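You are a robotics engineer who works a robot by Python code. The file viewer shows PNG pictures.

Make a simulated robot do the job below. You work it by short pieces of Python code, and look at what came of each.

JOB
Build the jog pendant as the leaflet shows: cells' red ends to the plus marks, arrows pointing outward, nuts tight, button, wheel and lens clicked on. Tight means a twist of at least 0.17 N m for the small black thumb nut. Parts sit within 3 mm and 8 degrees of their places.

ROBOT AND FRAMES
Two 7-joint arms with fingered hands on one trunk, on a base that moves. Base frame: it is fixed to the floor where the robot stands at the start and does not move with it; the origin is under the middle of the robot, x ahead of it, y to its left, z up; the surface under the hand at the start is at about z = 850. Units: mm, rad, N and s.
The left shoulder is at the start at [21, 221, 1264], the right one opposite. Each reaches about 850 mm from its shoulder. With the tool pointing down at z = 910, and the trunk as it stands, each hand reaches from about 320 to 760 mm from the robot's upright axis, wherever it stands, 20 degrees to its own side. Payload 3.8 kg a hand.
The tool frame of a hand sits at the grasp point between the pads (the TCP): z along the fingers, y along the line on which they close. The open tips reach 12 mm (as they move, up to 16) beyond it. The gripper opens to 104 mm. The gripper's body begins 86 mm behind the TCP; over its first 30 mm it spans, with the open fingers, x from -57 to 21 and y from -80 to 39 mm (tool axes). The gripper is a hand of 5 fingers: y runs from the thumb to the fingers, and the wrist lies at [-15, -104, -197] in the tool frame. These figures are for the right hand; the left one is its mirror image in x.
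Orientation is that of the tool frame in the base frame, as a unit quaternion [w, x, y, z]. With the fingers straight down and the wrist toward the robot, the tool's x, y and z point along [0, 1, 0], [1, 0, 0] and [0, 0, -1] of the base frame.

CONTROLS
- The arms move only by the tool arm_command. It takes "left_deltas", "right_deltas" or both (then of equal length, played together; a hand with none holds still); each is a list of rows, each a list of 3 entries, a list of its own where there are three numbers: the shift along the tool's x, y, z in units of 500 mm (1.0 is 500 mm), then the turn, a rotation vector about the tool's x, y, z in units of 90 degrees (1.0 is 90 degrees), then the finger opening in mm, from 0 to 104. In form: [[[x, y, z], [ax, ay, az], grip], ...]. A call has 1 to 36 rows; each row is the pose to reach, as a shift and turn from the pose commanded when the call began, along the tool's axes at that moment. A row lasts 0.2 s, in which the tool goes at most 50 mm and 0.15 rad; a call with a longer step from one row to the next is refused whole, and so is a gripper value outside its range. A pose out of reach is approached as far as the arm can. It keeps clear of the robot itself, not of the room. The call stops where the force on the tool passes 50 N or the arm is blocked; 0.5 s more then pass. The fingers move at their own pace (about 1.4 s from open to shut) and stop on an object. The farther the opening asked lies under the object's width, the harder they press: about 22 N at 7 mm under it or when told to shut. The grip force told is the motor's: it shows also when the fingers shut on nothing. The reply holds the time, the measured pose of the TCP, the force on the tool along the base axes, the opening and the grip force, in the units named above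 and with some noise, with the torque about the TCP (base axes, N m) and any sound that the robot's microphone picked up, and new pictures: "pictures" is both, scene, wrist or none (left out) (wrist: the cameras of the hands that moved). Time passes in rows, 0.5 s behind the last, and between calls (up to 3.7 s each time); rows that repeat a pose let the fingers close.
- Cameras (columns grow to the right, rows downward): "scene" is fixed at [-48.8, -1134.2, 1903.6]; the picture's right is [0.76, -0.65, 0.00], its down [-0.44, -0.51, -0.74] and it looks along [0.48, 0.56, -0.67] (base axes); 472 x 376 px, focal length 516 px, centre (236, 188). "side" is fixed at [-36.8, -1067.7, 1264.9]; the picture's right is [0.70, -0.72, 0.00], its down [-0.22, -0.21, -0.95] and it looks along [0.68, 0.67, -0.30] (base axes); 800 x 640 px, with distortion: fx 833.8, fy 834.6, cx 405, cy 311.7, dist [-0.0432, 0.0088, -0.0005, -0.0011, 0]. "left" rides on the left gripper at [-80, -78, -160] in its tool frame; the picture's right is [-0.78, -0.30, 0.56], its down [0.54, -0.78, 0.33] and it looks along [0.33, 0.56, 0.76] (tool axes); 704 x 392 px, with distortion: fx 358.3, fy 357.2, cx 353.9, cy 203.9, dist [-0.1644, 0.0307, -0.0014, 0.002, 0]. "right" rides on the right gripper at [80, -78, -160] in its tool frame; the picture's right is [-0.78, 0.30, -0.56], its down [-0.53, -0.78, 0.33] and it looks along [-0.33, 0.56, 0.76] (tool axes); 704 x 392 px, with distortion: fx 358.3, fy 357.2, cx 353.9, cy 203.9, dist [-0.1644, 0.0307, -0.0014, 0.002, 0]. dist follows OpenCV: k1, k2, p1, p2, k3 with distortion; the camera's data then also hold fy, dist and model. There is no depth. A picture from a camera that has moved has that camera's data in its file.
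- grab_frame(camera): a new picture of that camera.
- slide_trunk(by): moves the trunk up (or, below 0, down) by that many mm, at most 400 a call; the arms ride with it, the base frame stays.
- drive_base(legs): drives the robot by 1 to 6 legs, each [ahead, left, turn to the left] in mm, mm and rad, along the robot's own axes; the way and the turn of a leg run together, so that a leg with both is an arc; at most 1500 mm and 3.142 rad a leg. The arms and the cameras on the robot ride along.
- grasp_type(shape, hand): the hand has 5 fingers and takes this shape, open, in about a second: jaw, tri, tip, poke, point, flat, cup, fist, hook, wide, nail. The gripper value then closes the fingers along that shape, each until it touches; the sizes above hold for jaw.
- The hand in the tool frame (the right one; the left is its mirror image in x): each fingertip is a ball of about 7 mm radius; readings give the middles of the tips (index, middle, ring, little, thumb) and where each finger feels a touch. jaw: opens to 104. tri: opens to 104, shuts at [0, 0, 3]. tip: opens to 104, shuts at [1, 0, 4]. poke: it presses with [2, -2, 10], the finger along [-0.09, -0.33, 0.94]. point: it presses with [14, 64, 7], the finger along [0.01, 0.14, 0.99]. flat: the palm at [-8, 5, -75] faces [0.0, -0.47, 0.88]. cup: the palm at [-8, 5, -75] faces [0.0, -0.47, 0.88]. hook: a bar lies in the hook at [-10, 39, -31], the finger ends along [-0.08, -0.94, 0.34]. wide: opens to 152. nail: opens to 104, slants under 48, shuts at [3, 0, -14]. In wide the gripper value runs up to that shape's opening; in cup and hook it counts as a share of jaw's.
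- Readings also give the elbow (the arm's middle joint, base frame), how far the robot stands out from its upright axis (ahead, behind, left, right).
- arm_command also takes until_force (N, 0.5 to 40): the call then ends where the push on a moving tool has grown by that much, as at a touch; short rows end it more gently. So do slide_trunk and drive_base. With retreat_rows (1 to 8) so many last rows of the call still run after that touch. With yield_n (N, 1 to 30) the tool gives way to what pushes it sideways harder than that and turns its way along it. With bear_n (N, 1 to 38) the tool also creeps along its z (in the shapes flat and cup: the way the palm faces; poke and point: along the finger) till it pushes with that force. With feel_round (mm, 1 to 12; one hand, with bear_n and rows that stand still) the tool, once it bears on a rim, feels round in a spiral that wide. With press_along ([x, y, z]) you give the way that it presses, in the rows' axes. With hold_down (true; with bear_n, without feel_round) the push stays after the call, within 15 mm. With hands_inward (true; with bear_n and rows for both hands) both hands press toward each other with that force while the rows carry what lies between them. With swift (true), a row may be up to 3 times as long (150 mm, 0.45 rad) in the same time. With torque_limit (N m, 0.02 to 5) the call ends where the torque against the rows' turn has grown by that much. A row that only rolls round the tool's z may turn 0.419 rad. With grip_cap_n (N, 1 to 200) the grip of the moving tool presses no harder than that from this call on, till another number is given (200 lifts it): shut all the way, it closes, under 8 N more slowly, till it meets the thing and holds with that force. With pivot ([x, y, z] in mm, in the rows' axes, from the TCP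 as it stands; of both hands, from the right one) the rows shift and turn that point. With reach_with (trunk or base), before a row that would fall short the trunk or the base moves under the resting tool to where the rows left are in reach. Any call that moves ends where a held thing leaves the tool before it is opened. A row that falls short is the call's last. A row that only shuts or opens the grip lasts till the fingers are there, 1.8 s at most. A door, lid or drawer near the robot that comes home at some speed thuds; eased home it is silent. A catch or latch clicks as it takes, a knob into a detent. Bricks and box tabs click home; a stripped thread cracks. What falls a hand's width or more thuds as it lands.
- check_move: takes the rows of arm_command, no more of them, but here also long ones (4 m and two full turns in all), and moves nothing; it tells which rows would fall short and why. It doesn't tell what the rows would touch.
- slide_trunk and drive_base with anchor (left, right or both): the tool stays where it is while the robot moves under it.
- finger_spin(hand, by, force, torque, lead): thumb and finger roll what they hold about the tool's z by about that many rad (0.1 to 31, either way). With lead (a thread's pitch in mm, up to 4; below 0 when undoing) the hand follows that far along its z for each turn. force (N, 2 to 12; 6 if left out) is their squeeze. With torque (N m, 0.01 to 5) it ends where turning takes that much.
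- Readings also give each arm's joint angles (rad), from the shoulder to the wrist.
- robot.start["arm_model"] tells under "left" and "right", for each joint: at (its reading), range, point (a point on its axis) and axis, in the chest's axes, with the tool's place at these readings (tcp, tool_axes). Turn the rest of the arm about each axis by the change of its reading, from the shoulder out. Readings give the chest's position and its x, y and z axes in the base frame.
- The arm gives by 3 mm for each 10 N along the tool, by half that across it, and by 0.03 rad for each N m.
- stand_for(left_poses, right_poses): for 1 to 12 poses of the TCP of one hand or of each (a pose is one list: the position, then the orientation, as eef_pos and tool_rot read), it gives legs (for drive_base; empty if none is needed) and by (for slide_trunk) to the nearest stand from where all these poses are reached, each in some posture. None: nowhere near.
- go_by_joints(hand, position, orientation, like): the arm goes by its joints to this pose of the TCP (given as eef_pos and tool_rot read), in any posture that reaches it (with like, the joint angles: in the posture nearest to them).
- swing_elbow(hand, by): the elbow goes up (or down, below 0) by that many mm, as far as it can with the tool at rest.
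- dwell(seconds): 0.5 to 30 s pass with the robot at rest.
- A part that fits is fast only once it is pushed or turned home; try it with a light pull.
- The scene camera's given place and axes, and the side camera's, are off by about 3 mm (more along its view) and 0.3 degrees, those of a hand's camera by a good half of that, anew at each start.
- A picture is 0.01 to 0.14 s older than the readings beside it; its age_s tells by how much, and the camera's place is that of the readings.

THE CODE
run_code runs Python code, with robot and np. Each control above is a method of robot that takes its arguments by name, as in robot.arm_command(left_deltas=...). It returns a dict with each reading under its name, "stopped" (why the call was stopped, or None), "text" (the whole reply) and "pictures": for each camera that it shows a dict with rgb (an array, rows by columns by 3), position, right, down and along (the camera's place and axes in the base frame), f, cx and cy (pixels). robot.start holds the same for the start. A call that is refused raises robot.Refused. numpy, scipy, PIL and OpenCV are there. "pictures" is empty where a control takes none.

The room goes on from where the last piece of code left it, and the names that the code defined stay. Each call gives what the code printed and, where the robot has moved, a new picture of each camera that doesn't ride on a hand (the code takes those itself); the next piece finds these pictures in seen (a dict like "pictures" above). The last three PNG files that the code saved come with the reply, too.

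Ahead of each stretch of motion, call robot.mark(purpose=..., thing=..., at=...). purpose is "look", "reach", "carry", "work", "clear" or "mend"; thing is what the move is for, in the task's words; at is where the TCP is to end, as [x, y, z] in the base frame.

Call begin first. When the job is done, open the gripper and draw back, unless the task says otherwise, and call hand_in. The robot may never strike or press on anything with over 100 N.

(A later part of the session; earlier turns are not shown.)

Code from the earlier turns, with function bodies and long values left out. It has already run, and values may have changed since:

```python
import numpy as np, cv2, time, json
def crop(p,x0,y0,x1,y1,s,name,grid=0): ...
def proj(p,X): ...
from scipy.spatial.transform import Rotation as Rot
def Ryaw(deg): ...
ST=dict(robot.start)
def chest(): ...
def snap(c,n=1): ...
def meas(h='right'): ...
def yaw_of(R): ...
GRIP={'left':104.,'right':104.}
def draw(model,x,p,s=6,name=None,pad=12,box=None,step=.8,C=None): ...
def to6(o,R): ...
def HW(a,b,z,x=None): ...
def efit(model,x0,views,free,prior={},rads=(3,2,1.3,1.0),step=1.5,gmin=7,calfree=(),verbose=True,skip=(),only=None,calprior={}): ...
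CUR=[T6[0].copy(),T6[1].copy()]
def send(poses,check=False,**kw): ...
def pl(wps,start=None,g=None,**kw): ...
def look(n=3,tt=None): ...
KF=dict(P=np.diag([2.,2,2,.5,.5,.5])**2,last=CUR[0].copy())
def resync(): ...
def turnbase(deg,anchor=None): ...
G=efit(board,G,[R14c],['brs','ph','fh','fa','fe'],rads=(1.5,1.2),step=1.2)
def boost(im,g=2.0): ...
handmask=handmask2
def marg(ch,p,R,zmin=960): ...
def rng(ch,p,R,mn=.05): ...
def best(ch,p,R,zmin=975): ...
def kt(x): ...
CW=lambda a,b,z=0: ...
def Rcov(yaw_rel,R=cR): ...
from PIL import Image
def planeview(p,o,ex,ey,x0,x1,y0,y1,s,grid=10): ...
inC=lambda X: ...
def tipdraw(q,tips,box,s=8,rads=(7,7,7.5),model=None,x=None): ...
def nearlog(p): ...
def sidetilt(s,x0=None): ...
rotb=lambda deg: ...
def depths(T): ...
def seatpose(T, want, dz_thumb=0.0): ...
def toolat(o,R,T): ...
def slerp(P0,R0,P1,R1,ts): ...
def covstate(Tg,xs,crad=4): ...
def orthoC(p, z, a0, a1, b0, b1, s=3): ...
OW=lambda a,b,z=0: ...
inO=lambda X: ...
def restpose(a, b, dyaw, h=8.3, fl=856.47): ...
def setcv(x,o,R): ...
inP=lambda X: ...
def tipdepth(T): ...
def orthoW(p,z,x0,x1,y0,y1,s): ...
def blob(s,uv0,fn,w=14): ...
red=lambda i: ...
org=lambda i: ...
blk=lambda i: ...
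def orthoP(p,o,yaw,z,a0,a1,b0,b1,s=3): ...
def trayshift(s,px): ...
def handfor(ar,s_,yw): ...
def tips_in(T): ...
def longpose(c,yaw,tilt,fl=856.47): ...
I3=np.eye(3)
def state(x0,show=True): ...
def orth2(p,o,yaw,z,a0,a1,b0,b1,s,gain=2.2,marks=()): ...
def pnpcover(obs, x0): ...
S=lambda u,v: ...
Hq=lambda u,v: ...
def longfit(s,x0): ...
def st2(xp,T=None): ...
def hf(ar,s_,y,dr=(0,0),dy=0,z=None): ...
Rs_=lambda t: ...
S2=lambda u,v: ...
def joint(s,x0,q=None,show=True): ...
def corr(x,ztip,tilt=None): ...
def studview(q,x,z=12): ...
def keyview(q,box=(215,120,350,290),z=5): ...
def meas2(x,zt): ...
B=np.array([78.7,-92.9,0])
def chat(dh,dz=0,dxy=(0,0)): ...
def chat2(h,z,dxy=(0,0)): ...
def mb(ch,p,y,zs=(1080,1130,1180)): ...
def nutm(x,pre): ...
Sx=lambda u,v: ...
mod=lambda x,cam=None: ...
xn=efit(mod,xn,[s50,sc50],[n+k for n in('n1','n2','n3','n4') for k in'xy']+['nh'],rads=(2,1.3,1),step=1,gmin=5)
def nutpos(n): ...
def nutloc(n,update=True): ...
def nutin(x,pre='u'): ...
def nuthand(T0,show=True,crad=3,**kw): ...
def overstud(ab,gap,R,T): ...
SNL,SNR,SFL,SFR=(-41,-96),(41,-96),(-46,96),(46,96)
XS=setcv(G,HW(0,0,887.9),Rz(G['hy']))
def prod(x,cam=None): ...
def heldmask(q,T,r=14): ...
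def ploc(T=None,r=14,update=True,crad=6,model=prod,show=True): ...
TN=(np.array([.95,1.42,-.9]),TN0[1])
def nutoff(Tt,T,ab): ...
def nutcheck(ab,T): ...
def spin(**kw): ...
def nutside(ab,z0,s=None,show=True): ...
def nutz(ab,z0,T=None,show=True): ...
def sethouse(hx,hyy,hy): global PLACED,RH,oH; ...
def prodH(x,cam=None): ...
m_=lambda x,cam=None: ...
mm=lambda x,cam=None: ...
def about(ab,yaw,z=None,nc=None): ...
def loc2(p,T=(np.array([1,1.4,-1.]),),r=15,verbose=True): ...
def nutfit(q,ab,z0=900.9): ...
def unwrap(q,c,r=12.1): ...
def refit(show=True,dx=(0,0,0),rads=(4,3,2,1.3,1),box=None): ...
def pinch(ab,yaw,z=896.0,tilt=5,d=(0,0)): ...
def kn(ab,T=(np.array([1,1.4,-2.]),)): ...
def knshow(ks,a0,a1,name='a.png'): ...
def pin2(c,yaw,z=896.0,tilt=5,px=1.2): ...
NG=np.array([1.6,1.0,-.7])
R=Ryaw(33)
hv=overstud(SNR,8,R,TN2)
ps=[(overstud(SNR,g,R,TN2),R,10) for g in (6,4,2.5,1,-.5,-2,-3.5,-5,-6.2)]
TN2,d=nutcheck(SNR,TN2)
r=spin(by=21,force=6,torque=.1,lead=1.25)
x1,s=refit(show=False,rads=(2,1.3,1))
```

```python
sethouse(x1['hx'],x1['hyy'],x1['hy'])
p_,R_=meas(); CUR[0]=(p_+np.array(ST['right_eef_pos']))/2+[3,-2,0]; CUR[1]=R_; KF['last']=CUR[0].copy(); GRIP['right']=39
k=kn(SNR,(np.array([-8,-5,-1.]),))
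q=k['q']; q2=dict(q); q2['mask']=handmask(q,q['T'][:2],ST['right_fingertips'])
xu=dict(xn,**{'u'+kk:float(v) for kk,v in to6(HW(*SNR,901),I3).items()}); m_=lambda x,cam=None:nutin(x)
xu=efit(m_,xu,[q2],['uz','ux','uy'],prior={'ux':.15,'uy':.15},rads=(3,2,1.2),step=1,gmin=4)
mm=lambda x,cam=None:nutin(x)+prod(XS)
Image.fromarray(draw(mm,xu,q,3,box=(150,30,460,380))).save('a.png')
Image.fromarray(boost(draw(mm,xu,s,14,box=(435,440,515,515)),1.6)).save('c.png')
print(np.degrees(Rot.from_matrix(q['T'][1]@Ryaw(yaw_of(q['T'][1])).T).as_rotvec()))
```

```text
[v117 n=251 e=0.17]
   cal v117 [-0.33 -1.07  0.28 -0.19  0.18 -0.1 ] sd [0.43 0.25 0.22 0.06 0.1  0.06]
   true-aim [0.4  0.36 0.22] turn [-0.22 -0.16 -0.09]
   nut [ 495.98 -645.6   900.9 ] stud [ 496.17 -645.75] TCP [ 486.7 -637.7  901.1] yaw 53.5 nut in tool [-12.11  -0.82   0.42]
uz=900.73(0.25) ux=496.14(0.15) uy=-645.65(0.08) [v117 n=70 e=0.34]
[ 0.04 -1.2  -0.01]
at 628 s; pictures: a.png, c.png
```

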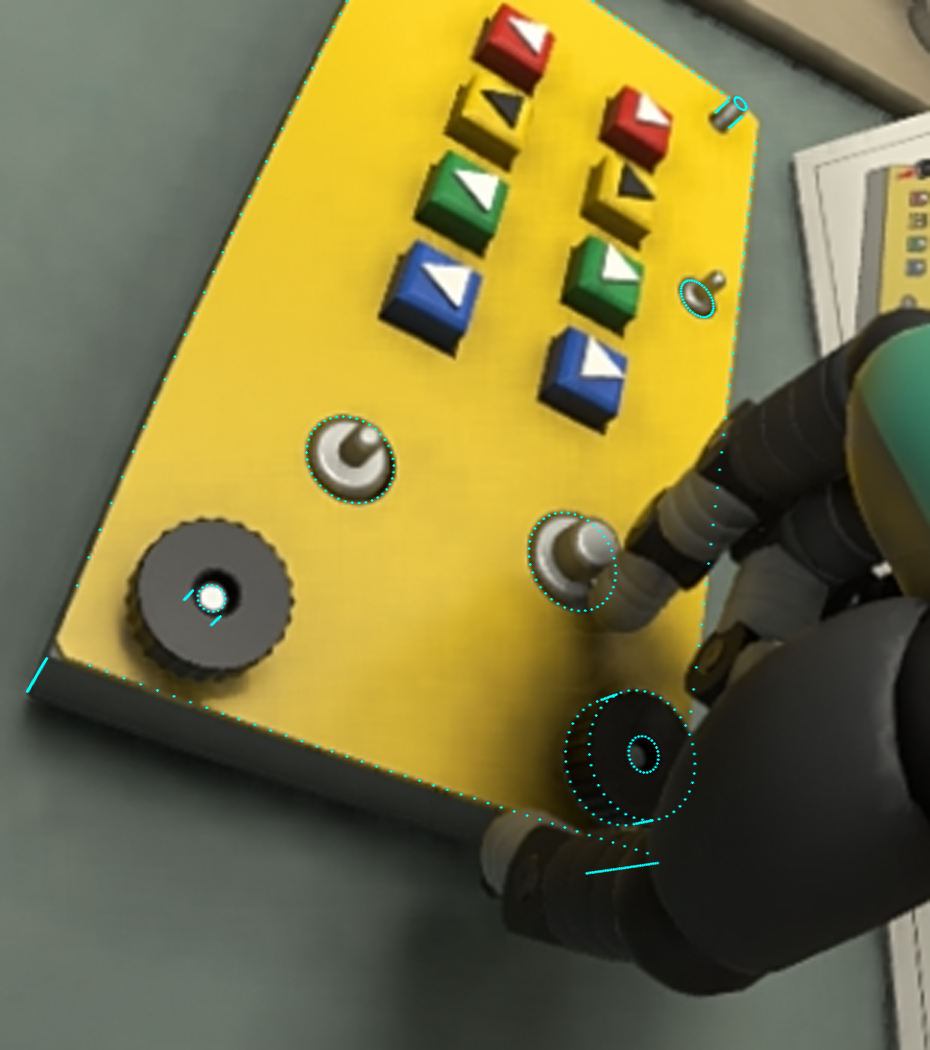

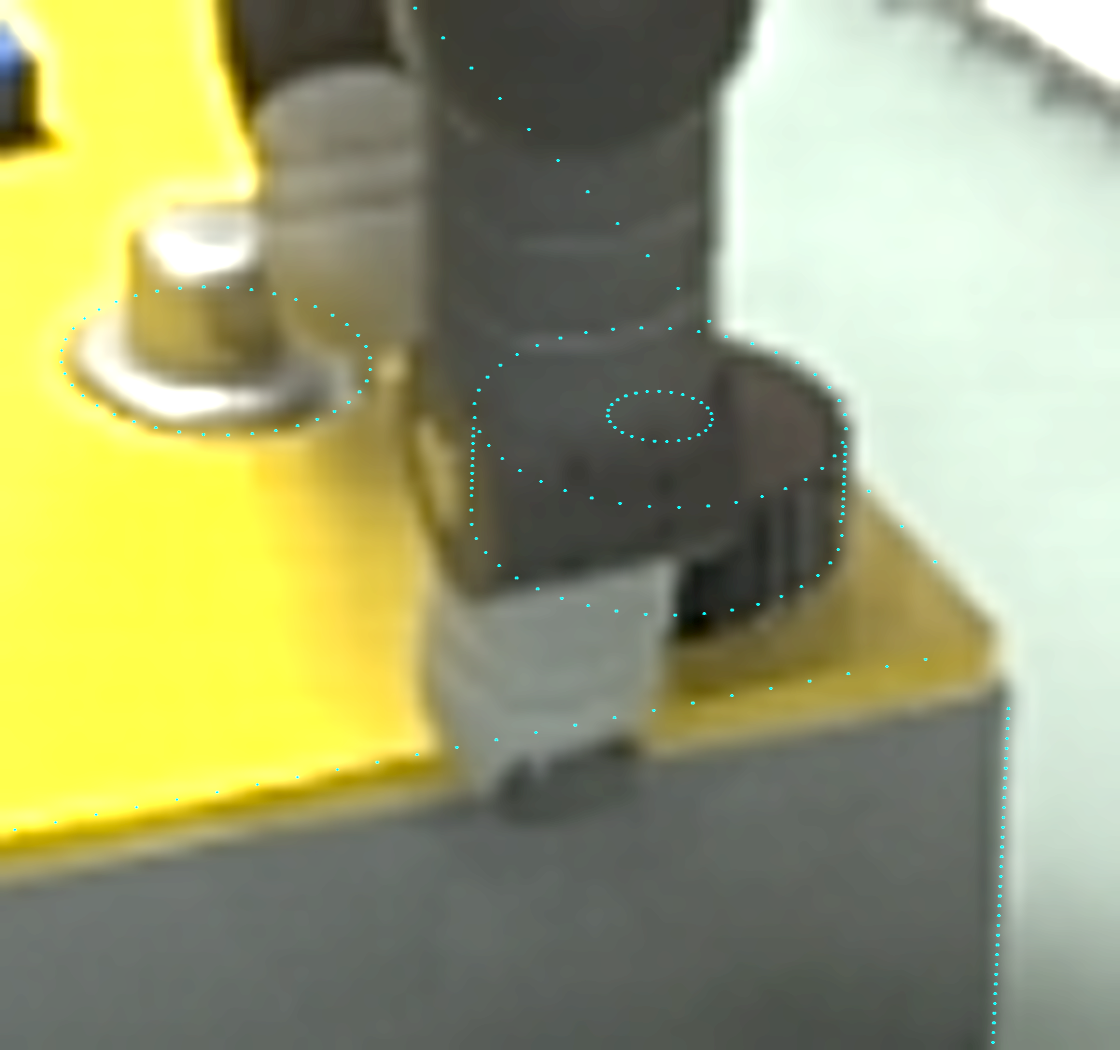

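```python
CUR[0]=q['T'][0]+[-.9,1.3,-.3]; CUR[1]=q['T'][1]; KF['last']=CUR[0].copy()
c=(HW(*SNR,0)+k['c'])/2
pe,Re=pin2(c,42,z=897.2,tilt=3,px=1.6)
robot.mark(purpose='reach',thing='thumb nut',at=pe.round(1).tolist())
r=send(pl([((CUR[0]+pe)/2+[0,0,1],pin2(c,50,tilt=1.5)[1],36),(pe,Re,28)],v=5,rnd=2))
x1,s=refit(show=False,rads=(2,1.3,1)); sethouse(x1['hx'],x1['hyy'],x1['hy'])
k2=kn(SNR)
Image.fromarray(boost(crop(k2['q'],280,200,410,340,6,'tmp_.jpg'),1.5)).save('b.png')
```

```text
t 629.7 stopped: None | pos [492.1, -645.0, 899.9] F [0.1, 1.1, -0.2] T [-0.01, 0.02, -0.04] w 25.3 gf 0.0 | q [1.536, 1.717, -1.789, 1.34, 2.393, -1.009, -1.379] elbow [132.1, -605.7, 1196.8]
   > right joints allow a turn about the tool's z of: [0.698, -1.92]
   aim [ 496.08 -647.83  899.83] cam-aim [-3.39  1.32  0.58] eef-aim [-3.98  2.83  0.07] turn [0.27 0.88 0.22] 5 rows; tips [-0.2, 20.4, 4.7] [0.0, -22.1, 2.9]
hx=501.95(0.10) hyy=-541.46(0.11) hy=-26.25(0.05) [side n=293 e=0.21]
   shift 0.1 0.06 0.0
 [v118 n=241 e=0.21]
   cal v118 [ 0.39 -0.81 -0.06 -0.05 -0.53 -0.08] sd [0.46 0.24 0.17 0.06 0.12 0.07]
   true-aim [-0.91  1.1  -0.44] turn [0.02 0.49 0.23]
   nut [ 496.14 -645.38  900.9 ] stud [ 496.27 -645.69] TCP [ 495.2 -646.7  899.4] yaw 42.2 nut in tool [ 0.34  1.69 -1.43]
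at 630 s; pictures: scene, side, b.png
```

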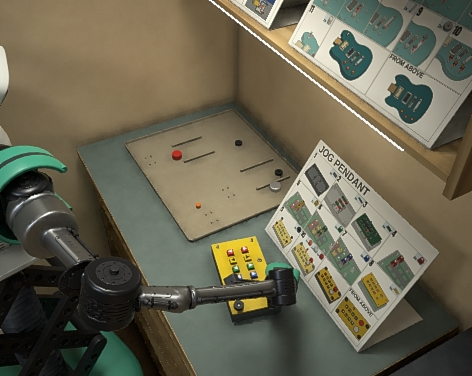

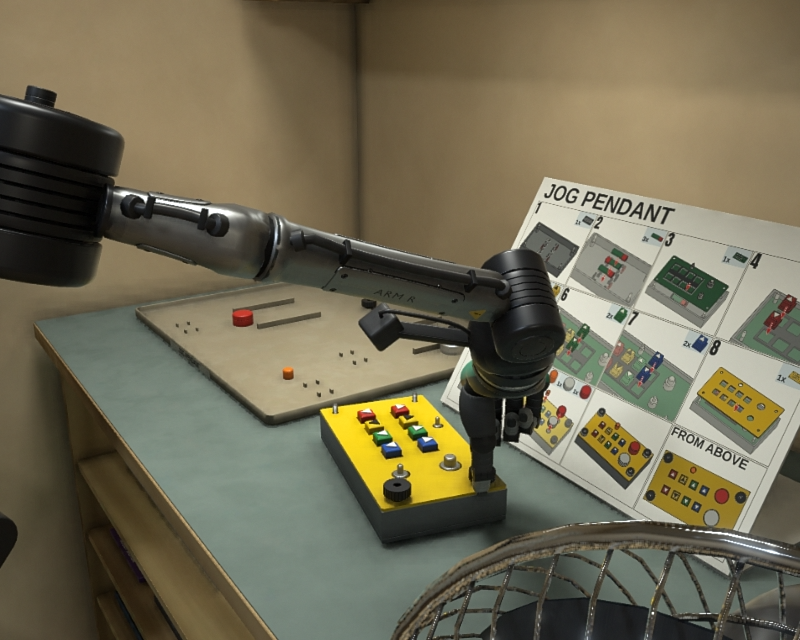

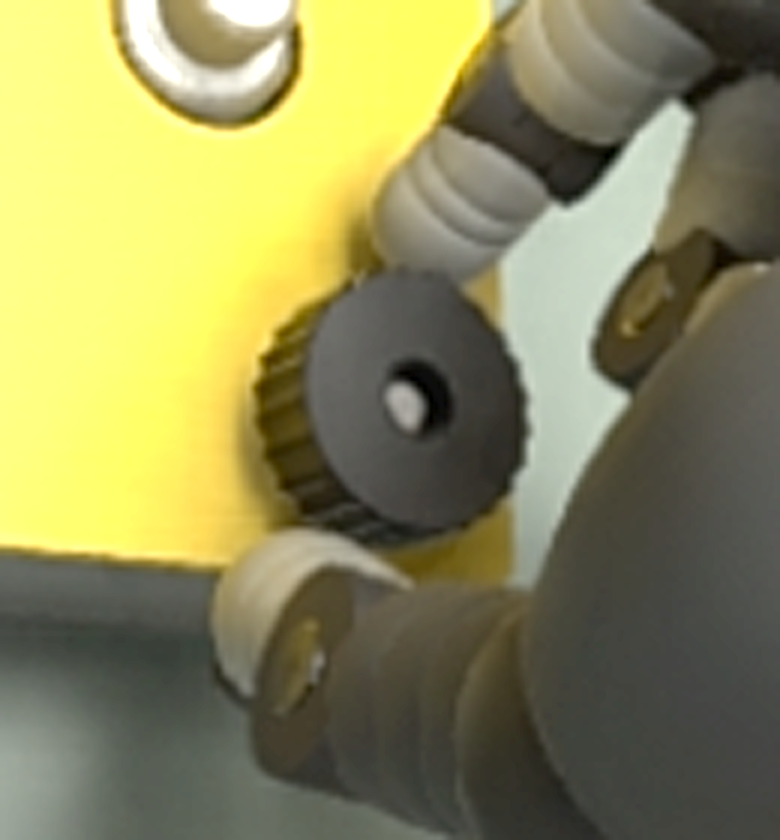

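```python
robot.mark(purpose='work',thing='thumb nut',at=CUR[0].round(1).tolist())
r=spin(by=4,force=12)
x1,s=refit(show=False,rads=(3,2,1.3,1)); sethouse(x1['hx'],x1['hyy'],x1['hy'])
k3=kn(SNR); knshow([k2,k3],110,230)
Image.fromarray(boost(crop(k3['q'],280,200,410,340,6,'tmp_.jpg'),1.5)).save('b.png')
```

```text
t 644.6 stopped: it turns too hard, or the strokes slip, at about 0.24 N m | pos [492.9, -642.7, 899.5] F [1.2, 1.4, -0.5] T [0.0, 0.01, 0.01] w 23.7 gf 0.0 | q [1.536, 1.719, -1.789, 1.342, 2.395, -1.009, -1.379] elbow [132.1, -605.7, 1196.8]
   > right_mean force: [1.43, 0.69, 0.05]
   > right_touch: [[-4.4, 14.3, 4.6], -, -, -, -]
   > fingers rolled: 3.054
   > strokes: 6
   > stopped: it turns too hard, or the strokes slip, at about 0.24 N m
   moved [ 0.8  2.3 -0.4] [0.9, 17.8, 3.7] [1.3, -20.7, 2.9]
   turn [0.34 0.76 0.31]
hx=500.80(0.18) hyy=-543.25(0.17) hy=-26.81(0.07) [side n=163 e=0.39]
   shift -1.14 -1.79 -0.56
 [v119 n=92 e=0.53]
   cal v119 [-2.35  1.11  1.53  0.35 -0.37 -0.27] sd [0.86 0.52 0.45 0.13 0.22 0.14]
   true-aim [-1.3   1.68 -3.2 ] turn [0.15 0.16 0.54]
   nut [ 494.63 -648.02  900.9 ] stud [ 494.1  -647.43] TCP [ 494.8 -646.1  896.6] yaw 42.5 nut in tool [-1.27 -1.14 -4.34]
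at 645 s; pictures: scene, side, a.png, b.png
```

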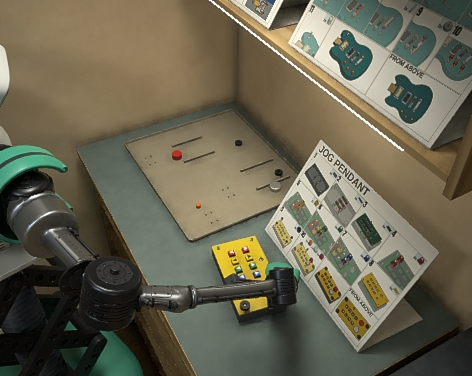

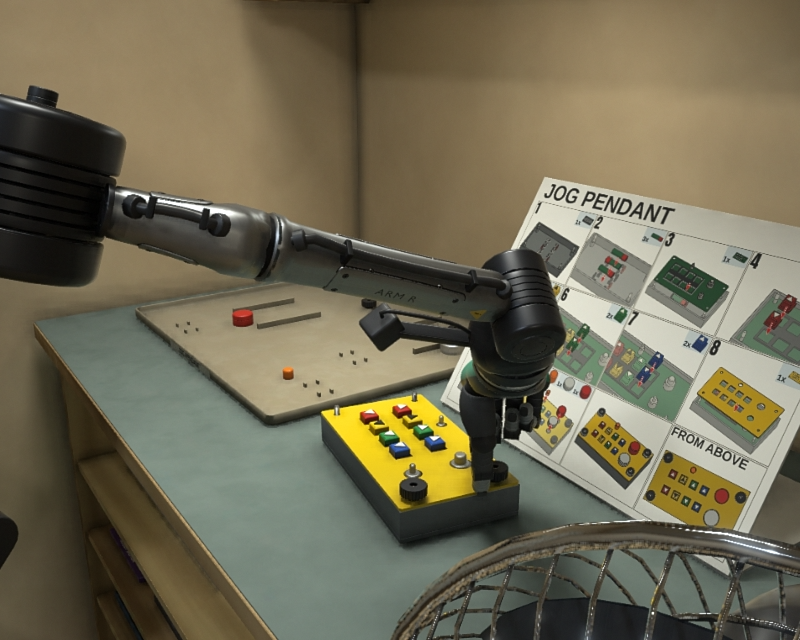

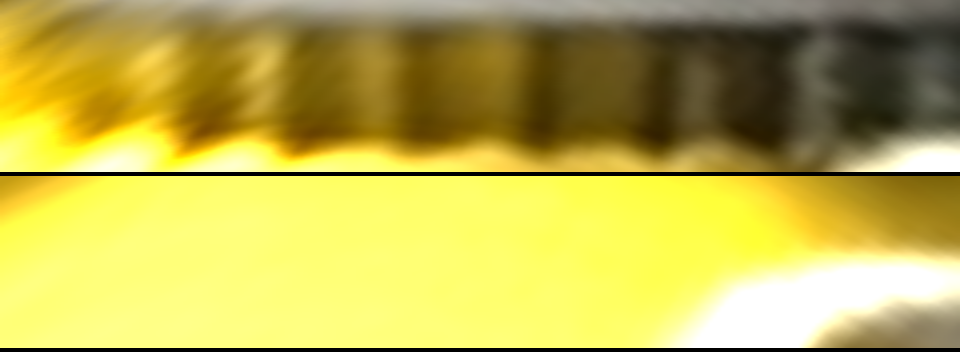

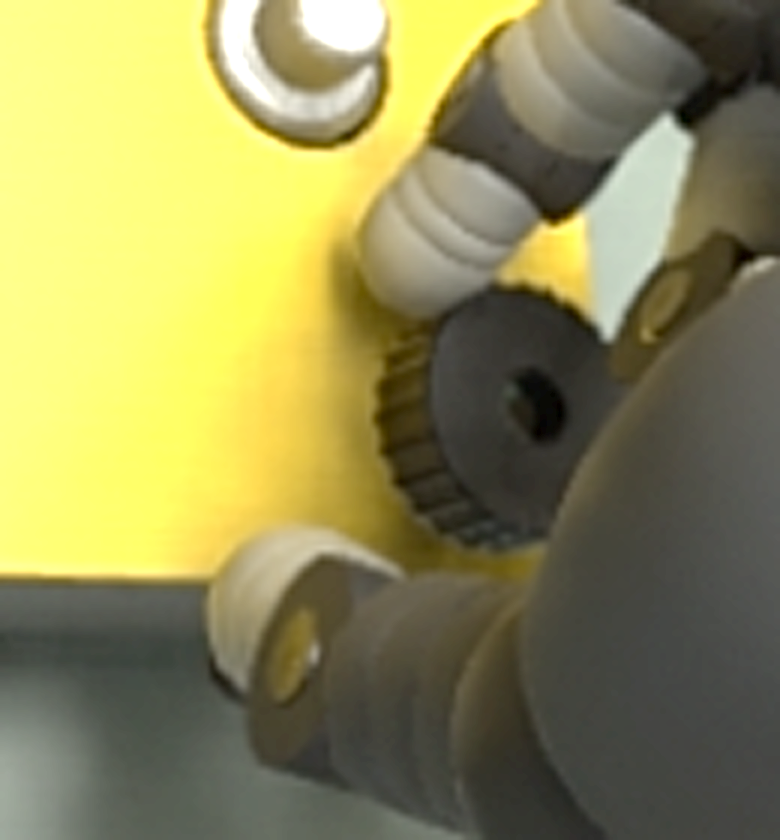

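```python
best_=None
def refit2(show=True,ref=None):
    s=snap('side',10); P_,R_=CUR; m=np.zeros(s['rgb'].shape[:2],np.uint8)
    pts=np.array([(-14,-40,12),(14,-40,12),(-14,36,12),(14,36,12),(-58,-20,-35),(-58,45,-35),(-60,-70,-130),(-60,70,-110),(25,70,-110),(25,-70,-130)],float)
    cv2.fillConvexPoly(m,cv2.convexHull(proj(s,P_+pts@R_.T).astype(np.float32)).astype(np.int32),1); s['mask']=m>0
    im=s['f32']; yel=(im[...,0]>120)&(im[...,2]<.45*im[...,0])&(im[...,1]>.65*im[...,0]); 
    x0,y0,x1_,y1_=300,380,545,560; Y=yel[y0:y1_,x0:x1_]; M=~s['mask'][y0:y1_,x0:x1_]
    def sc(v):
        x=dict(hx=v[0],hyy=v[1],hy=v[2]); uv=proj(s,np.array([HW(a*60,b*110,887.9,x) for a,b in[(1,1),(1,-1),(-1,-1),(-1,1)]]))-[x0,y0]
        k=np.zeros(Y.shape,np.uint8); cv2.fillConvexPoly(k,(uv*16).astype(np.int32),1,8,4); k=k>0
        return ((k&M&Y).sum()*1.0-(k&M&~Y).sum()*.8)
    v=np.array([G['hx'],G['hyy'],G['hy']])
    for st in(4,2,1):
        for it in range(6):
            c=[v+np.array([i,j,k*.5])*st for i in(-1,0,1) for j in(-1,0,1) for k in(-1,0,1)]; v=max(c,key=sc)
    x1=efit(prodH,dict(XS,hx=v[0],hyy=v[1],hy=v[2]),[s],['hx','hyy','hy'],rads=(3,2,1.3,1),step=1.5)
    print('   shift',round(x1['hx']-G['hx'],2),round(x1['hyy']-G['hyy'],2),round(x1['hy']-G['hy'],2))
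    if show: Image.fromarray(draw(prodH,x1,s,5,box=(305,380,535,560))).save('c.png')
    sethouse(x1['hx'],x1['hyy'],x1['hy']); return s
s=refit2()
CUR[0]=k2['q']['T'][0].copy()
k3=kn(SNR,(np.array([-10,2,-1.]),)); knshow([k2,k3],110,230)
```

```text
hx=507.59(0.11) hyy=-545.78(0.12) hy=-22.33(0.05) [side n=291 e=0.22]
   shift 6.78 -2.52 4.48
 [v120 n=230 e=0.19]
   cal v120 [ 1.98 -0.22  1.27  0.08 -0.53 -0.07] sd [0.48 0.26 0.2  0.07 0.12 0.07]
   true-aim [ 1.12  0.51 -0.63] turn [0.12 0.44 0.29]
   nut [ 508.82 -650.02  900.9 ] stud [ 509.04 -650.16] TCP [ 496.3 -646.2  898.8] yaw 42.3 nut in tool [-11.24   6.81  -1.88]
at 645 s; pictures: c.png, a.png
```

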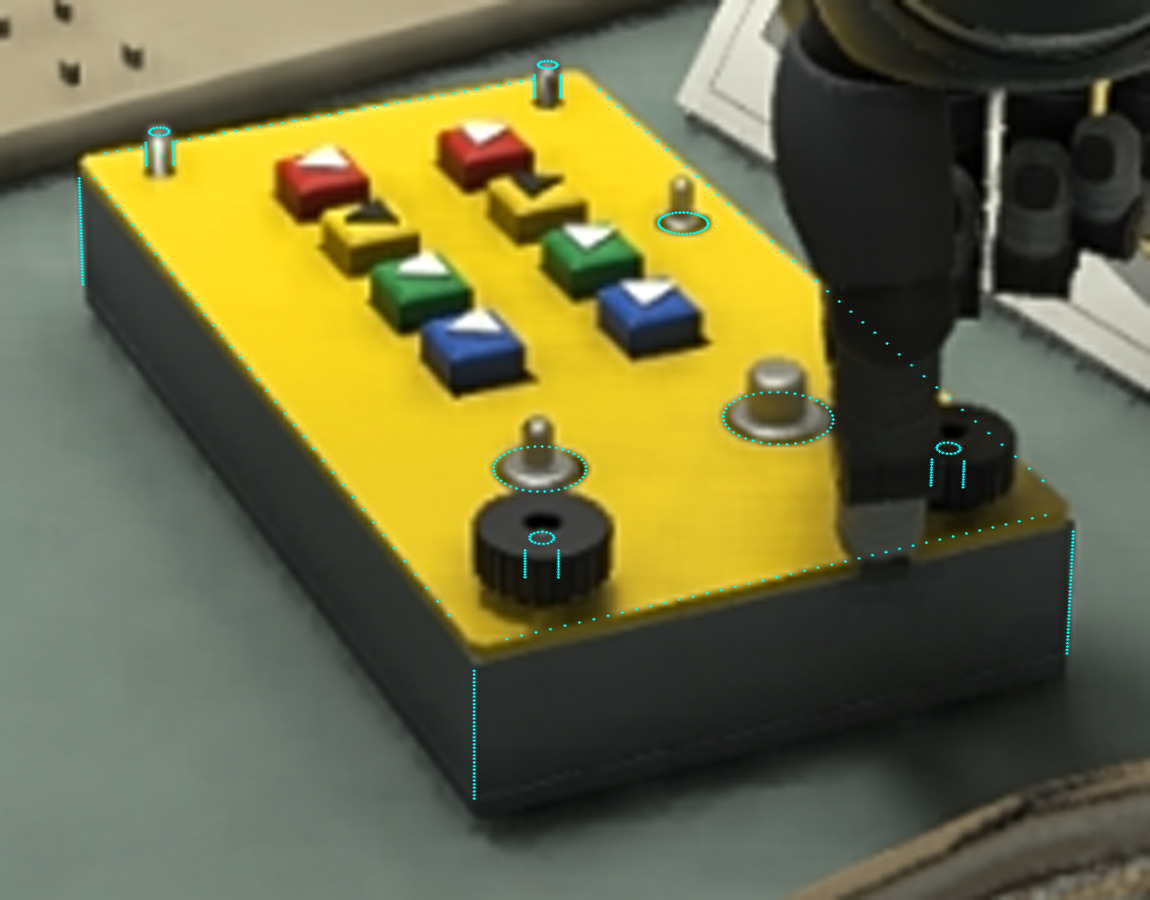

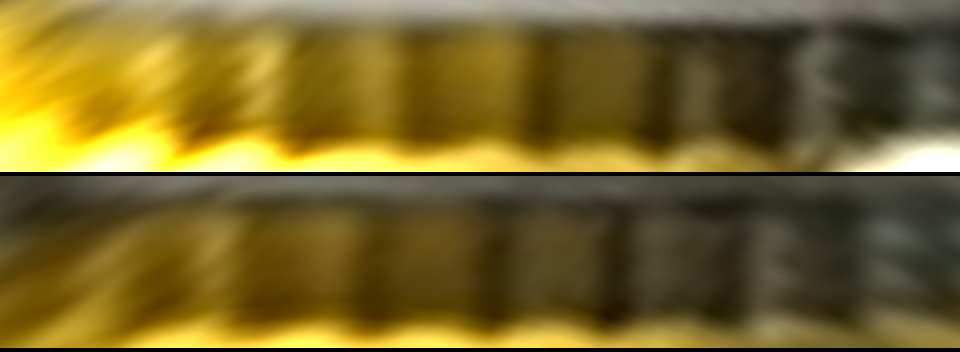

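```python
CUR[0]=k3['q']['T'][0]-np.array([.5,.3,0]); CUR[1]=k3['q']['T'][1]; KF['last']=CUR[0].copy(); GRIP['right']=24
c=(HW(*SNR,0)+k3['c'])/2
pe,Re=pin2(c,42,z=897.0,tilt=3,px=1.7)
robot.mark(purpose='mend',thing='thumb nut',at=pe.round(1).tolist())
mid=(CUR[0]+pe)/2+[0,0,1]+1.5*Re[:,1]
r=send(pl([(mid,Re,32),(pe,Re,28)],v=5,rnd=2))
k2=kn(SNR)
Image.fromarray(boost(crop(k2['q'],280,200,410,340,6,'tmp_.jpg'),1.5)).save('b.png')
```

```text
t 646.0 stopped: None | pos [504.7, -651.2, 900.1] F [0.7, 0.1, 0.5] T [0.0, -0.01, -0.01] w 27.7 gf 0.1 | q [1.536, 1.676, -1.785, 1.285, 2.407, -1.011, -1.388] elbow [145.7, -607.2, 1195.1]
   > right joints allow a turn about the tool's z of: [0.698, -1.745]
   aim [ 509.   -652.31  899.63] cam-aim [-3.67  0.69  0.37] eef-aim [-4.3   1.11  0.47] turn [-0.1   0.49 -0.27] 5 rows; tips [0.1, 20.9, 4.4] [-0.3, -21.9, 3.1]
 [v121 n=236 e=0.22]
   cal v121 [-0.67 -0.77 -0.44 -0.34  0.03  0.08] sd [0.49 0.25 0.17 0.06 0.13 0.07]
   true-aim [-0.97 -0.19 -0.02] turn [-0.2   0.13 -0.27]
   nut [ 508.77 -649.77  900.9 ] stud [ 509.04 -650.16] TCP [ 508.  -652.5  899.6] yaw 41.7 nut in tool [ 1.54  2.44 -1.18]
at 646 s; pictures: scene, side, b.png
```

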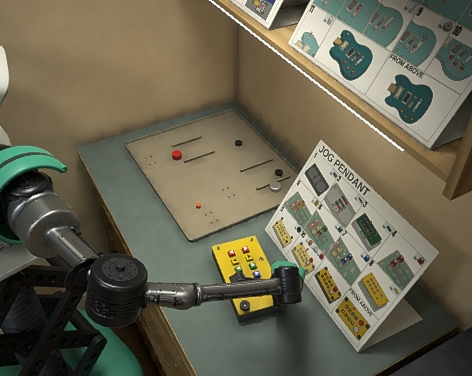

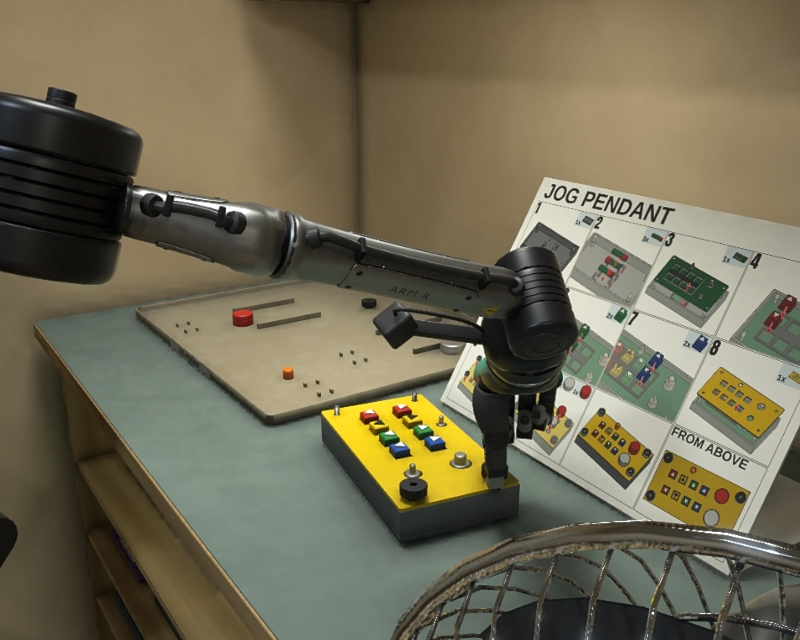

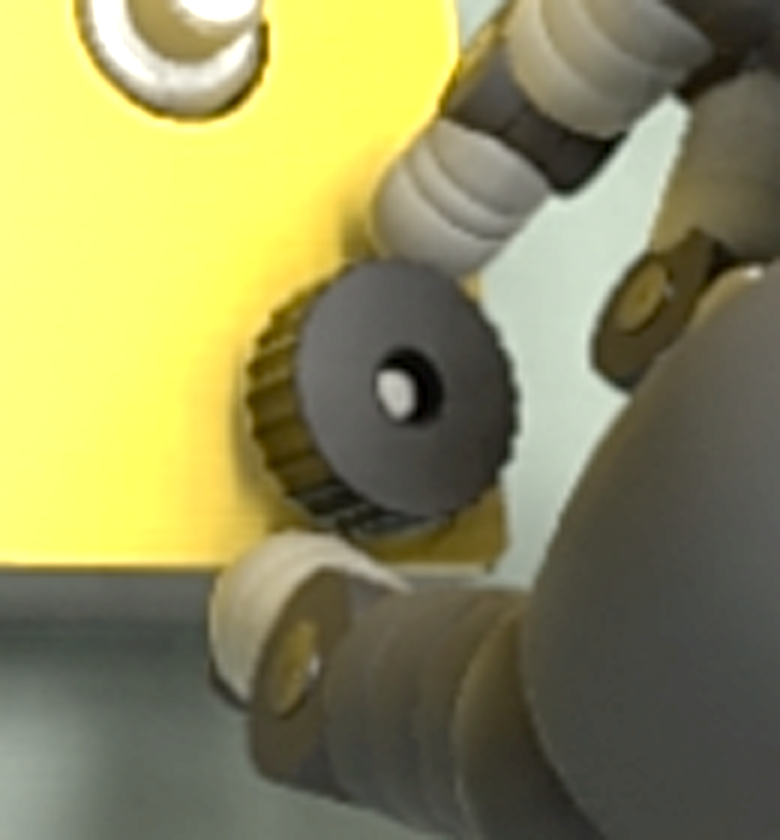

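```python
robot.mark(purpose='work',thing='thumb nut',at=CUR[0].round(1).tolist())
CUR[0]=k2['q']['T'][0].copy(); hy0=G['hy']
r=spin(by=1.4,force=12)
s=refit2(show=False)
k3=kn(SNR); knshow([k2,k3],110,230); print('housing turned',G['hy']-hy0)
Image.fromarray(boost(crop(k3['q'],280,200,410,340,6,'tmp_.jpg'),1.5)).save('b.png')
```

```text
t 657.3 stopped: it turns too hard, or the strokes slip, at about 0.23 N m | pos [506.5, -651.6, 901.4] F [-0.4, -0.4, -0.2] T [-0.01, 0.01, 0.01] w 26.4 gf 0.0 | q [1.536, 1.677, -1.787, 1.285, 2.407, -1.009, -1.388] elbow [145.7, -607.2, 1195.1]
   > right_mean force: [1.3, 1.25, 0.13]
   > fingers rolled: 1.309
   > strokes: 4
   > stopped: it turns too hard, or the strokes slip, at about 0.23 N m
   moved [ 1.8 -0.4  1.3] [6.6, 21.0, 3.9] [-5.5, -16.7, 2.0]
   turn [-0.08  0.46 -0.31]
hx=512.72(0.11) hyy=-552.28(0.11) hy=-18.64(0.05) [side n=293 e=0.21]
   shift 5.14 -6.5 3.69
 [v122 n=234 e=0.22]
   cal v122 [ 0.44 -0.26  0.2  -0.36 -0.07  0.18] sd [0.51 0.28 0.19 0.07 0.13 0.07]
   true-aim [-0.16 -0.89 -0.28] turn [-0.12  0.24 -0.31]
   nut [ 520.93 -656.09  900.9 ] stud [ 520.88 -656.35] TCP [ 507.9 -653.4  899.3] yaw 41.7 nut in tool [-10.7    8.04  -1.21]
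housing turned 3.6855205684781893
at 657 s; pictures: scene, side, a.png, b.png
```

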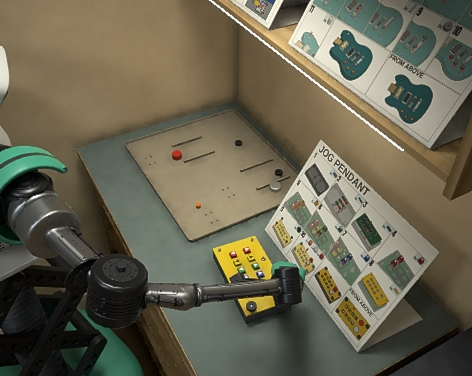

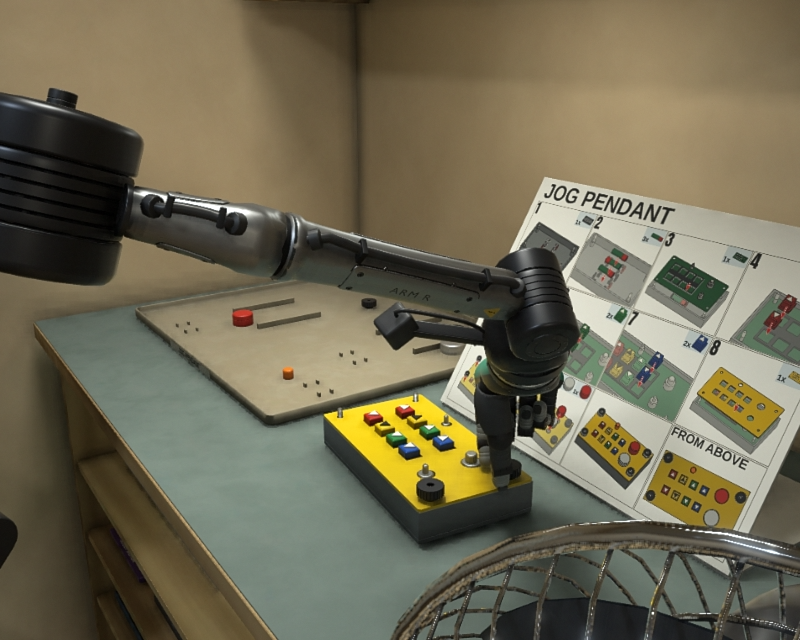

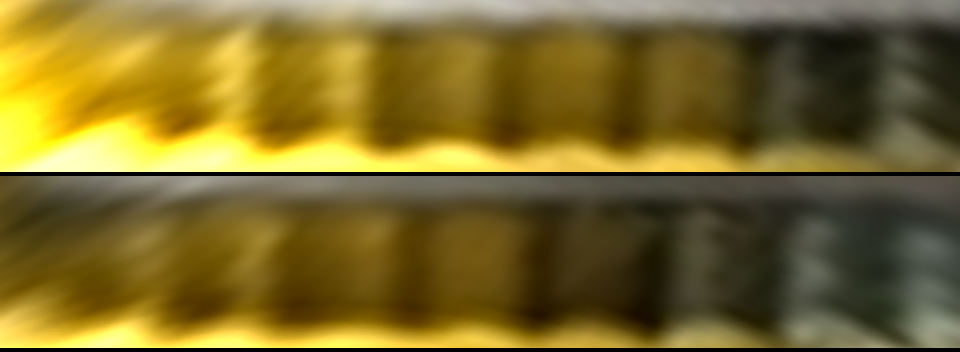

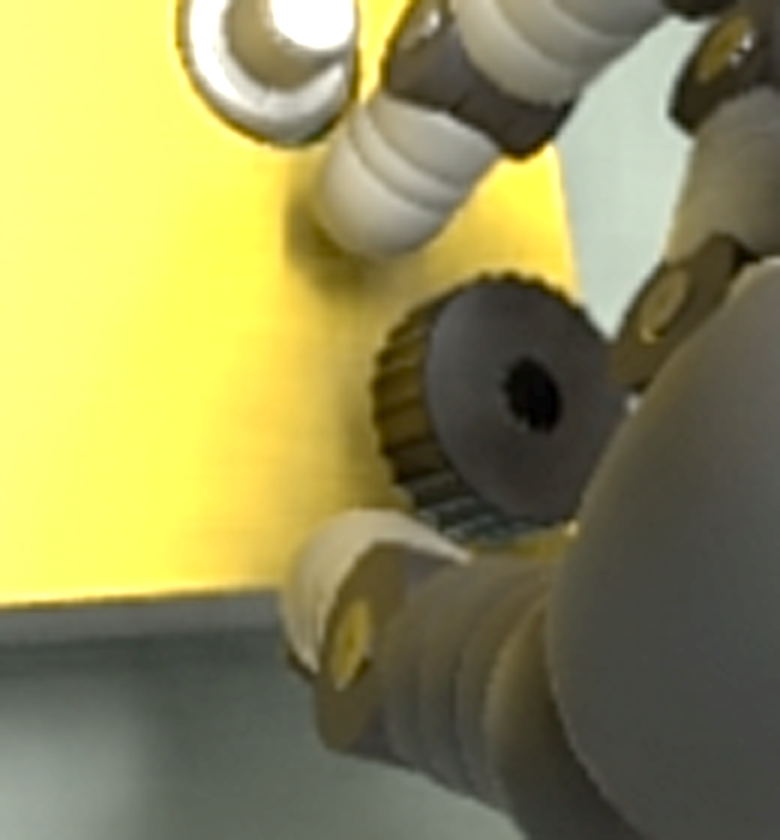

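```python
CUR[0]=k3['q']['T'][0].copy(); CUR[1]=k3['q']['T'][1]; KF['last']=CUR[0].copy(); GRIP['right']=27
print(chest(),ST['robot x, y, heading'])
print(HW(*SFR,0),HW(*SFL,0),HW(26,-57,0),HW(-24,-57,0),HW(47,28,0))
```

```text
(array([  72.9,  -94.5, 1201.7]), array([[ 0.99, -0.07,  0.09],
       [ 0.07,  1.  ,  0.01],
       [-0.09,  0.  ,  1.  ]])) [78.1, -97.1, 0.07]
[ 587.   -476.02    0.  ] [ 499.83 -446.61    0.  ] [ 519.14 -614.6     0.  ] [ 471.76 -598.61    0.  ] [ 566.21 -540.77    0.  ]
at 657 s; pictures: none, as the robot has not moved
```

```python
print(B)
tg={'n3':([854.5,-305.3,870],(0,10,20)),'n4':([859.3,-111.7,870],(0,10,20,30)),'SFR':(HW(*SFR,900),(10,25,40)),'SFL':(HW(*SFL,900),(10,25,40,55)),
 'lens':([577,-256,868],(0,20,40)),'L':(HW(47,28,900),(20,40,60)),'wheel':([801,-346,868],(0,20,40)),'W':(HW(-24,-57,900),(0,20,40)),'button':([667.5,-28,872],(0,20,40)),'Bt':(HW(26,-57,900),(0,20,40))}
for h,z in[(4,1201),(10,1201),(14,1201),(18,1201),(10,1140),(14,1140),(18,1140)]:
    ch=chat2(h,z); print(h,z,' '.join('%s[%s]'%(k,' '.join('%.2f'%best(ch,p,y) for y in ys)) for k,(p,ys) in tg.items()))
```

```text
[ 78.7 -92.9   0. ]
4 1201 n3[-1.00 -1.00 -1.00] n4[-1.00 -1.00 -1.00 -1.00] SFR[0.67 0.77 0.89] SFL[0.31 0.40 0.50 0.62] lens[0.46 0.49 0.58] L[0.82 0.99 0.81] wheel[0.49 0.33 -1.00] W[0.57 0.71 0.69] button[0.63 0.73 0.77] Bt[0.75 0.81 0.81]
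10 1201 n3[0.13 0.02 -1.00] n4[-1.00 -1.00 -1.00 -1.00] SFR[0.60 0.70 0.82] SFL[0.26 0.35 0.45 0.56] lens[0.37 0.41 0.50] L[0.76 0.81 0.78] wheel[0.67 0.54 0.25] W[0.53 0.64 0.58] button[0.79 0.89 0.93] Bt[0.71 0.72 0.67]
14 1201 n3[0.34 0.28 0.15] n4[-1.00 -1.00 -1.00 -1.00] SFR[0.56 0.66 0.78] SFL[0.23 0.32 0.42 0.52] lens[0.32 0.35 0.44] L[0.73 0.70 0.67] wheel[0.77 0.65 0.40] W[0.52 0.59 0.54] button[0.79 0.95 0.99] Bt[0.69 0.67 0.61]
18 1201 n3[0.49 0.44 0.34] n4[0.15 0.16 0.10 -0.13] SFR[0.53 0.63 0.71] SFL[0.20 0.29 0.39 0.50] lens[0.27 0.30 0.39] L[0.69 0.64 0.63] wheel[0.85 0.74 0.52] W[0.51 0.57 0.49] button[0.78 0.88 0.92] Bt[0.67 0.61 0.55]
10 1140 n3[0.53 0.48 0.39] n4[0.17 0.19 0.13 -0.03] SFR[0.49 0.58 0.70] SFL[0.15 0.24 0.34 0.45] lens[0.22 0.25 0.34] L[0.66 0.71 0.71] wheel[0.89 0.79 0.58] W[0.45 0.55 0.50] button[0.75 0.86 0.90] Bt[0.62 0.62 0.60]
14 1140 n3[0.64 0.60 0.53] n4[0.38 0.39 0.36 0.27] SFR[0.45 0.55 0.67] SFL[0.13 0.22 0.32 0.43] lens[0.16 0.20 0.29] L[0.63 0.61 0.71] wheel[0.97 0.87 0.68] W[0.45 0.48 0.44] button[0.73 0.79 0.82] Bt[0.55 0.57 0.51]
18 1140 n3[0.74 0.70 0.63] n4[0.54 0.54 0.51 0.45] SFR[0.43 0.53 0.64] SFL[0.11 0.20 0.31 0.41] lens[0.11 0.15 0.25] L[0.60 0.57 0.60] wheel[1.04 0.94 0.76] W[0.42 0.43 0.42] button[0.71 0.72 0.75] Bt[0.48 0.55 0.46]
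at 657 s; pictures: none, as the robot has not moved
```

```python
R=Ryaw(10); hv=nutpos('n3')-R@NG+[0,0,24]
robot.mark(purpose='reach',thing='thumb nut',at=(hv-[0,0,24]).round(1).tolist())
ps=pl([(CUR[0]+[0,0,32],CUR[1],34),([520,-540,955],36,38),([585,-405,955],24,38),([700,-312,945],14,38),([780,-298,935],R,38)],v=42,rnd=12)
r=send(ps,check=True); resync()
r=turnbase(16,anchor='right')
```

```text
t 660.6 stopped: None | pos [775.8, -293.8, 935.8] F [0.1, -0.6, 0.0] T [0.01, -0.02, -0.04] w 35.3 gf 0.0 | q [1.517, 0.703, -1.534, 1.141, 1.244, -0.88, 0.44] elbow [377.4, -463.9, 1166.8]
   > right joints allow a turn about the tool's z of: [1.396, -0.873]
   aim [ 780. -298.  935.] cam-aim [-2.38  2.87  1.37] eef-aim [-4.2  4.2  0.8] turn [0.24 0.42 0.09] 14 rows; tips [0.3, 25.2, 3.8] [-0.4, -26.9, 2.2]
t 663.6 stopped: None | pos [776.9, -294.3, 936.5] F [0.4, 0.3, 0.5] T [0.0, 0.01, 0.0] w 35.3 gf 0.2 | q [1.508, 1.218, -1.566, 1.491, 1.185, -0.86, 0.597] elbow [393.6, -495.6, 1178.6]
   base [80.6, -92.7, 0.349] chest [  73.5  -96.5 1202.8] turn [ 0.23 -0.12  0.28] left [195.8, 161.7, 693.8] [0.5, -0.2, -0.4] [639.0, 374.0, 349.0, 543.0]
at 664 s; pictures: scene, side
```

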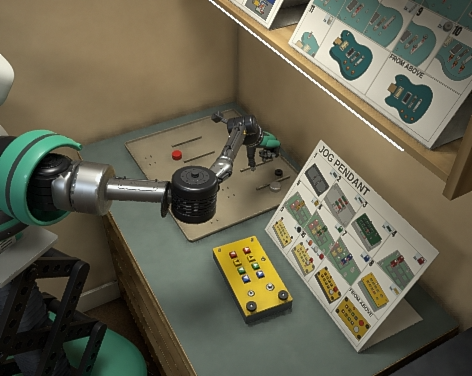

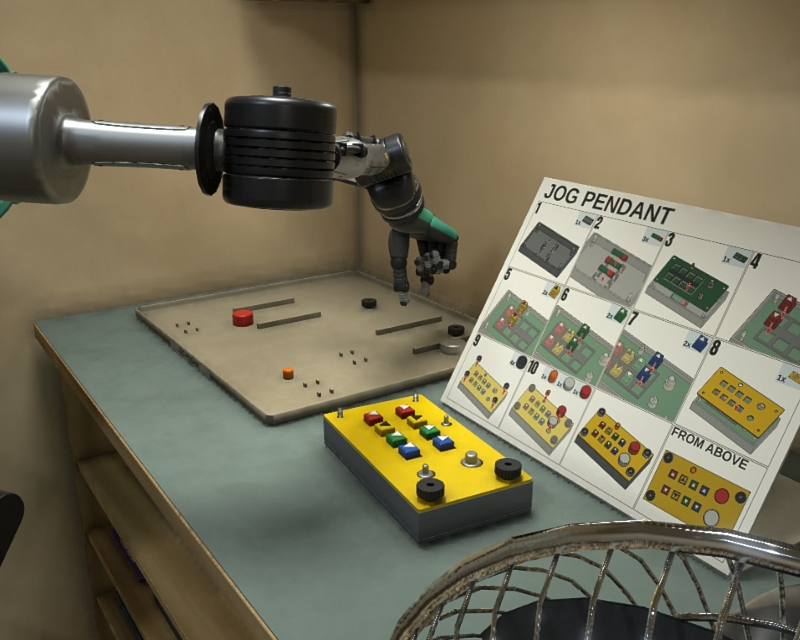

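```python
s=refit2(show=False)
q=look(5)
Image.fromarray(orth2(q,np.array([0,0,0.]),0,853,700,1020,-420,-60,3,marks=[nutpos('n3'),nutpos('n4')])).save('a.png')
Image.fromarray(boost(crop(q,0,0,704,392,2,'tmp_.jpg'),1.5)).save('b.png')
```

```text
hx=512.80(0.10) hyy=-552.31(0.09) hy=-18.59(0.05) [side n=357 e=0.21]
   shift 0.08 -0.04 0.05
at 664 s; pictures: a.png, b.png
```

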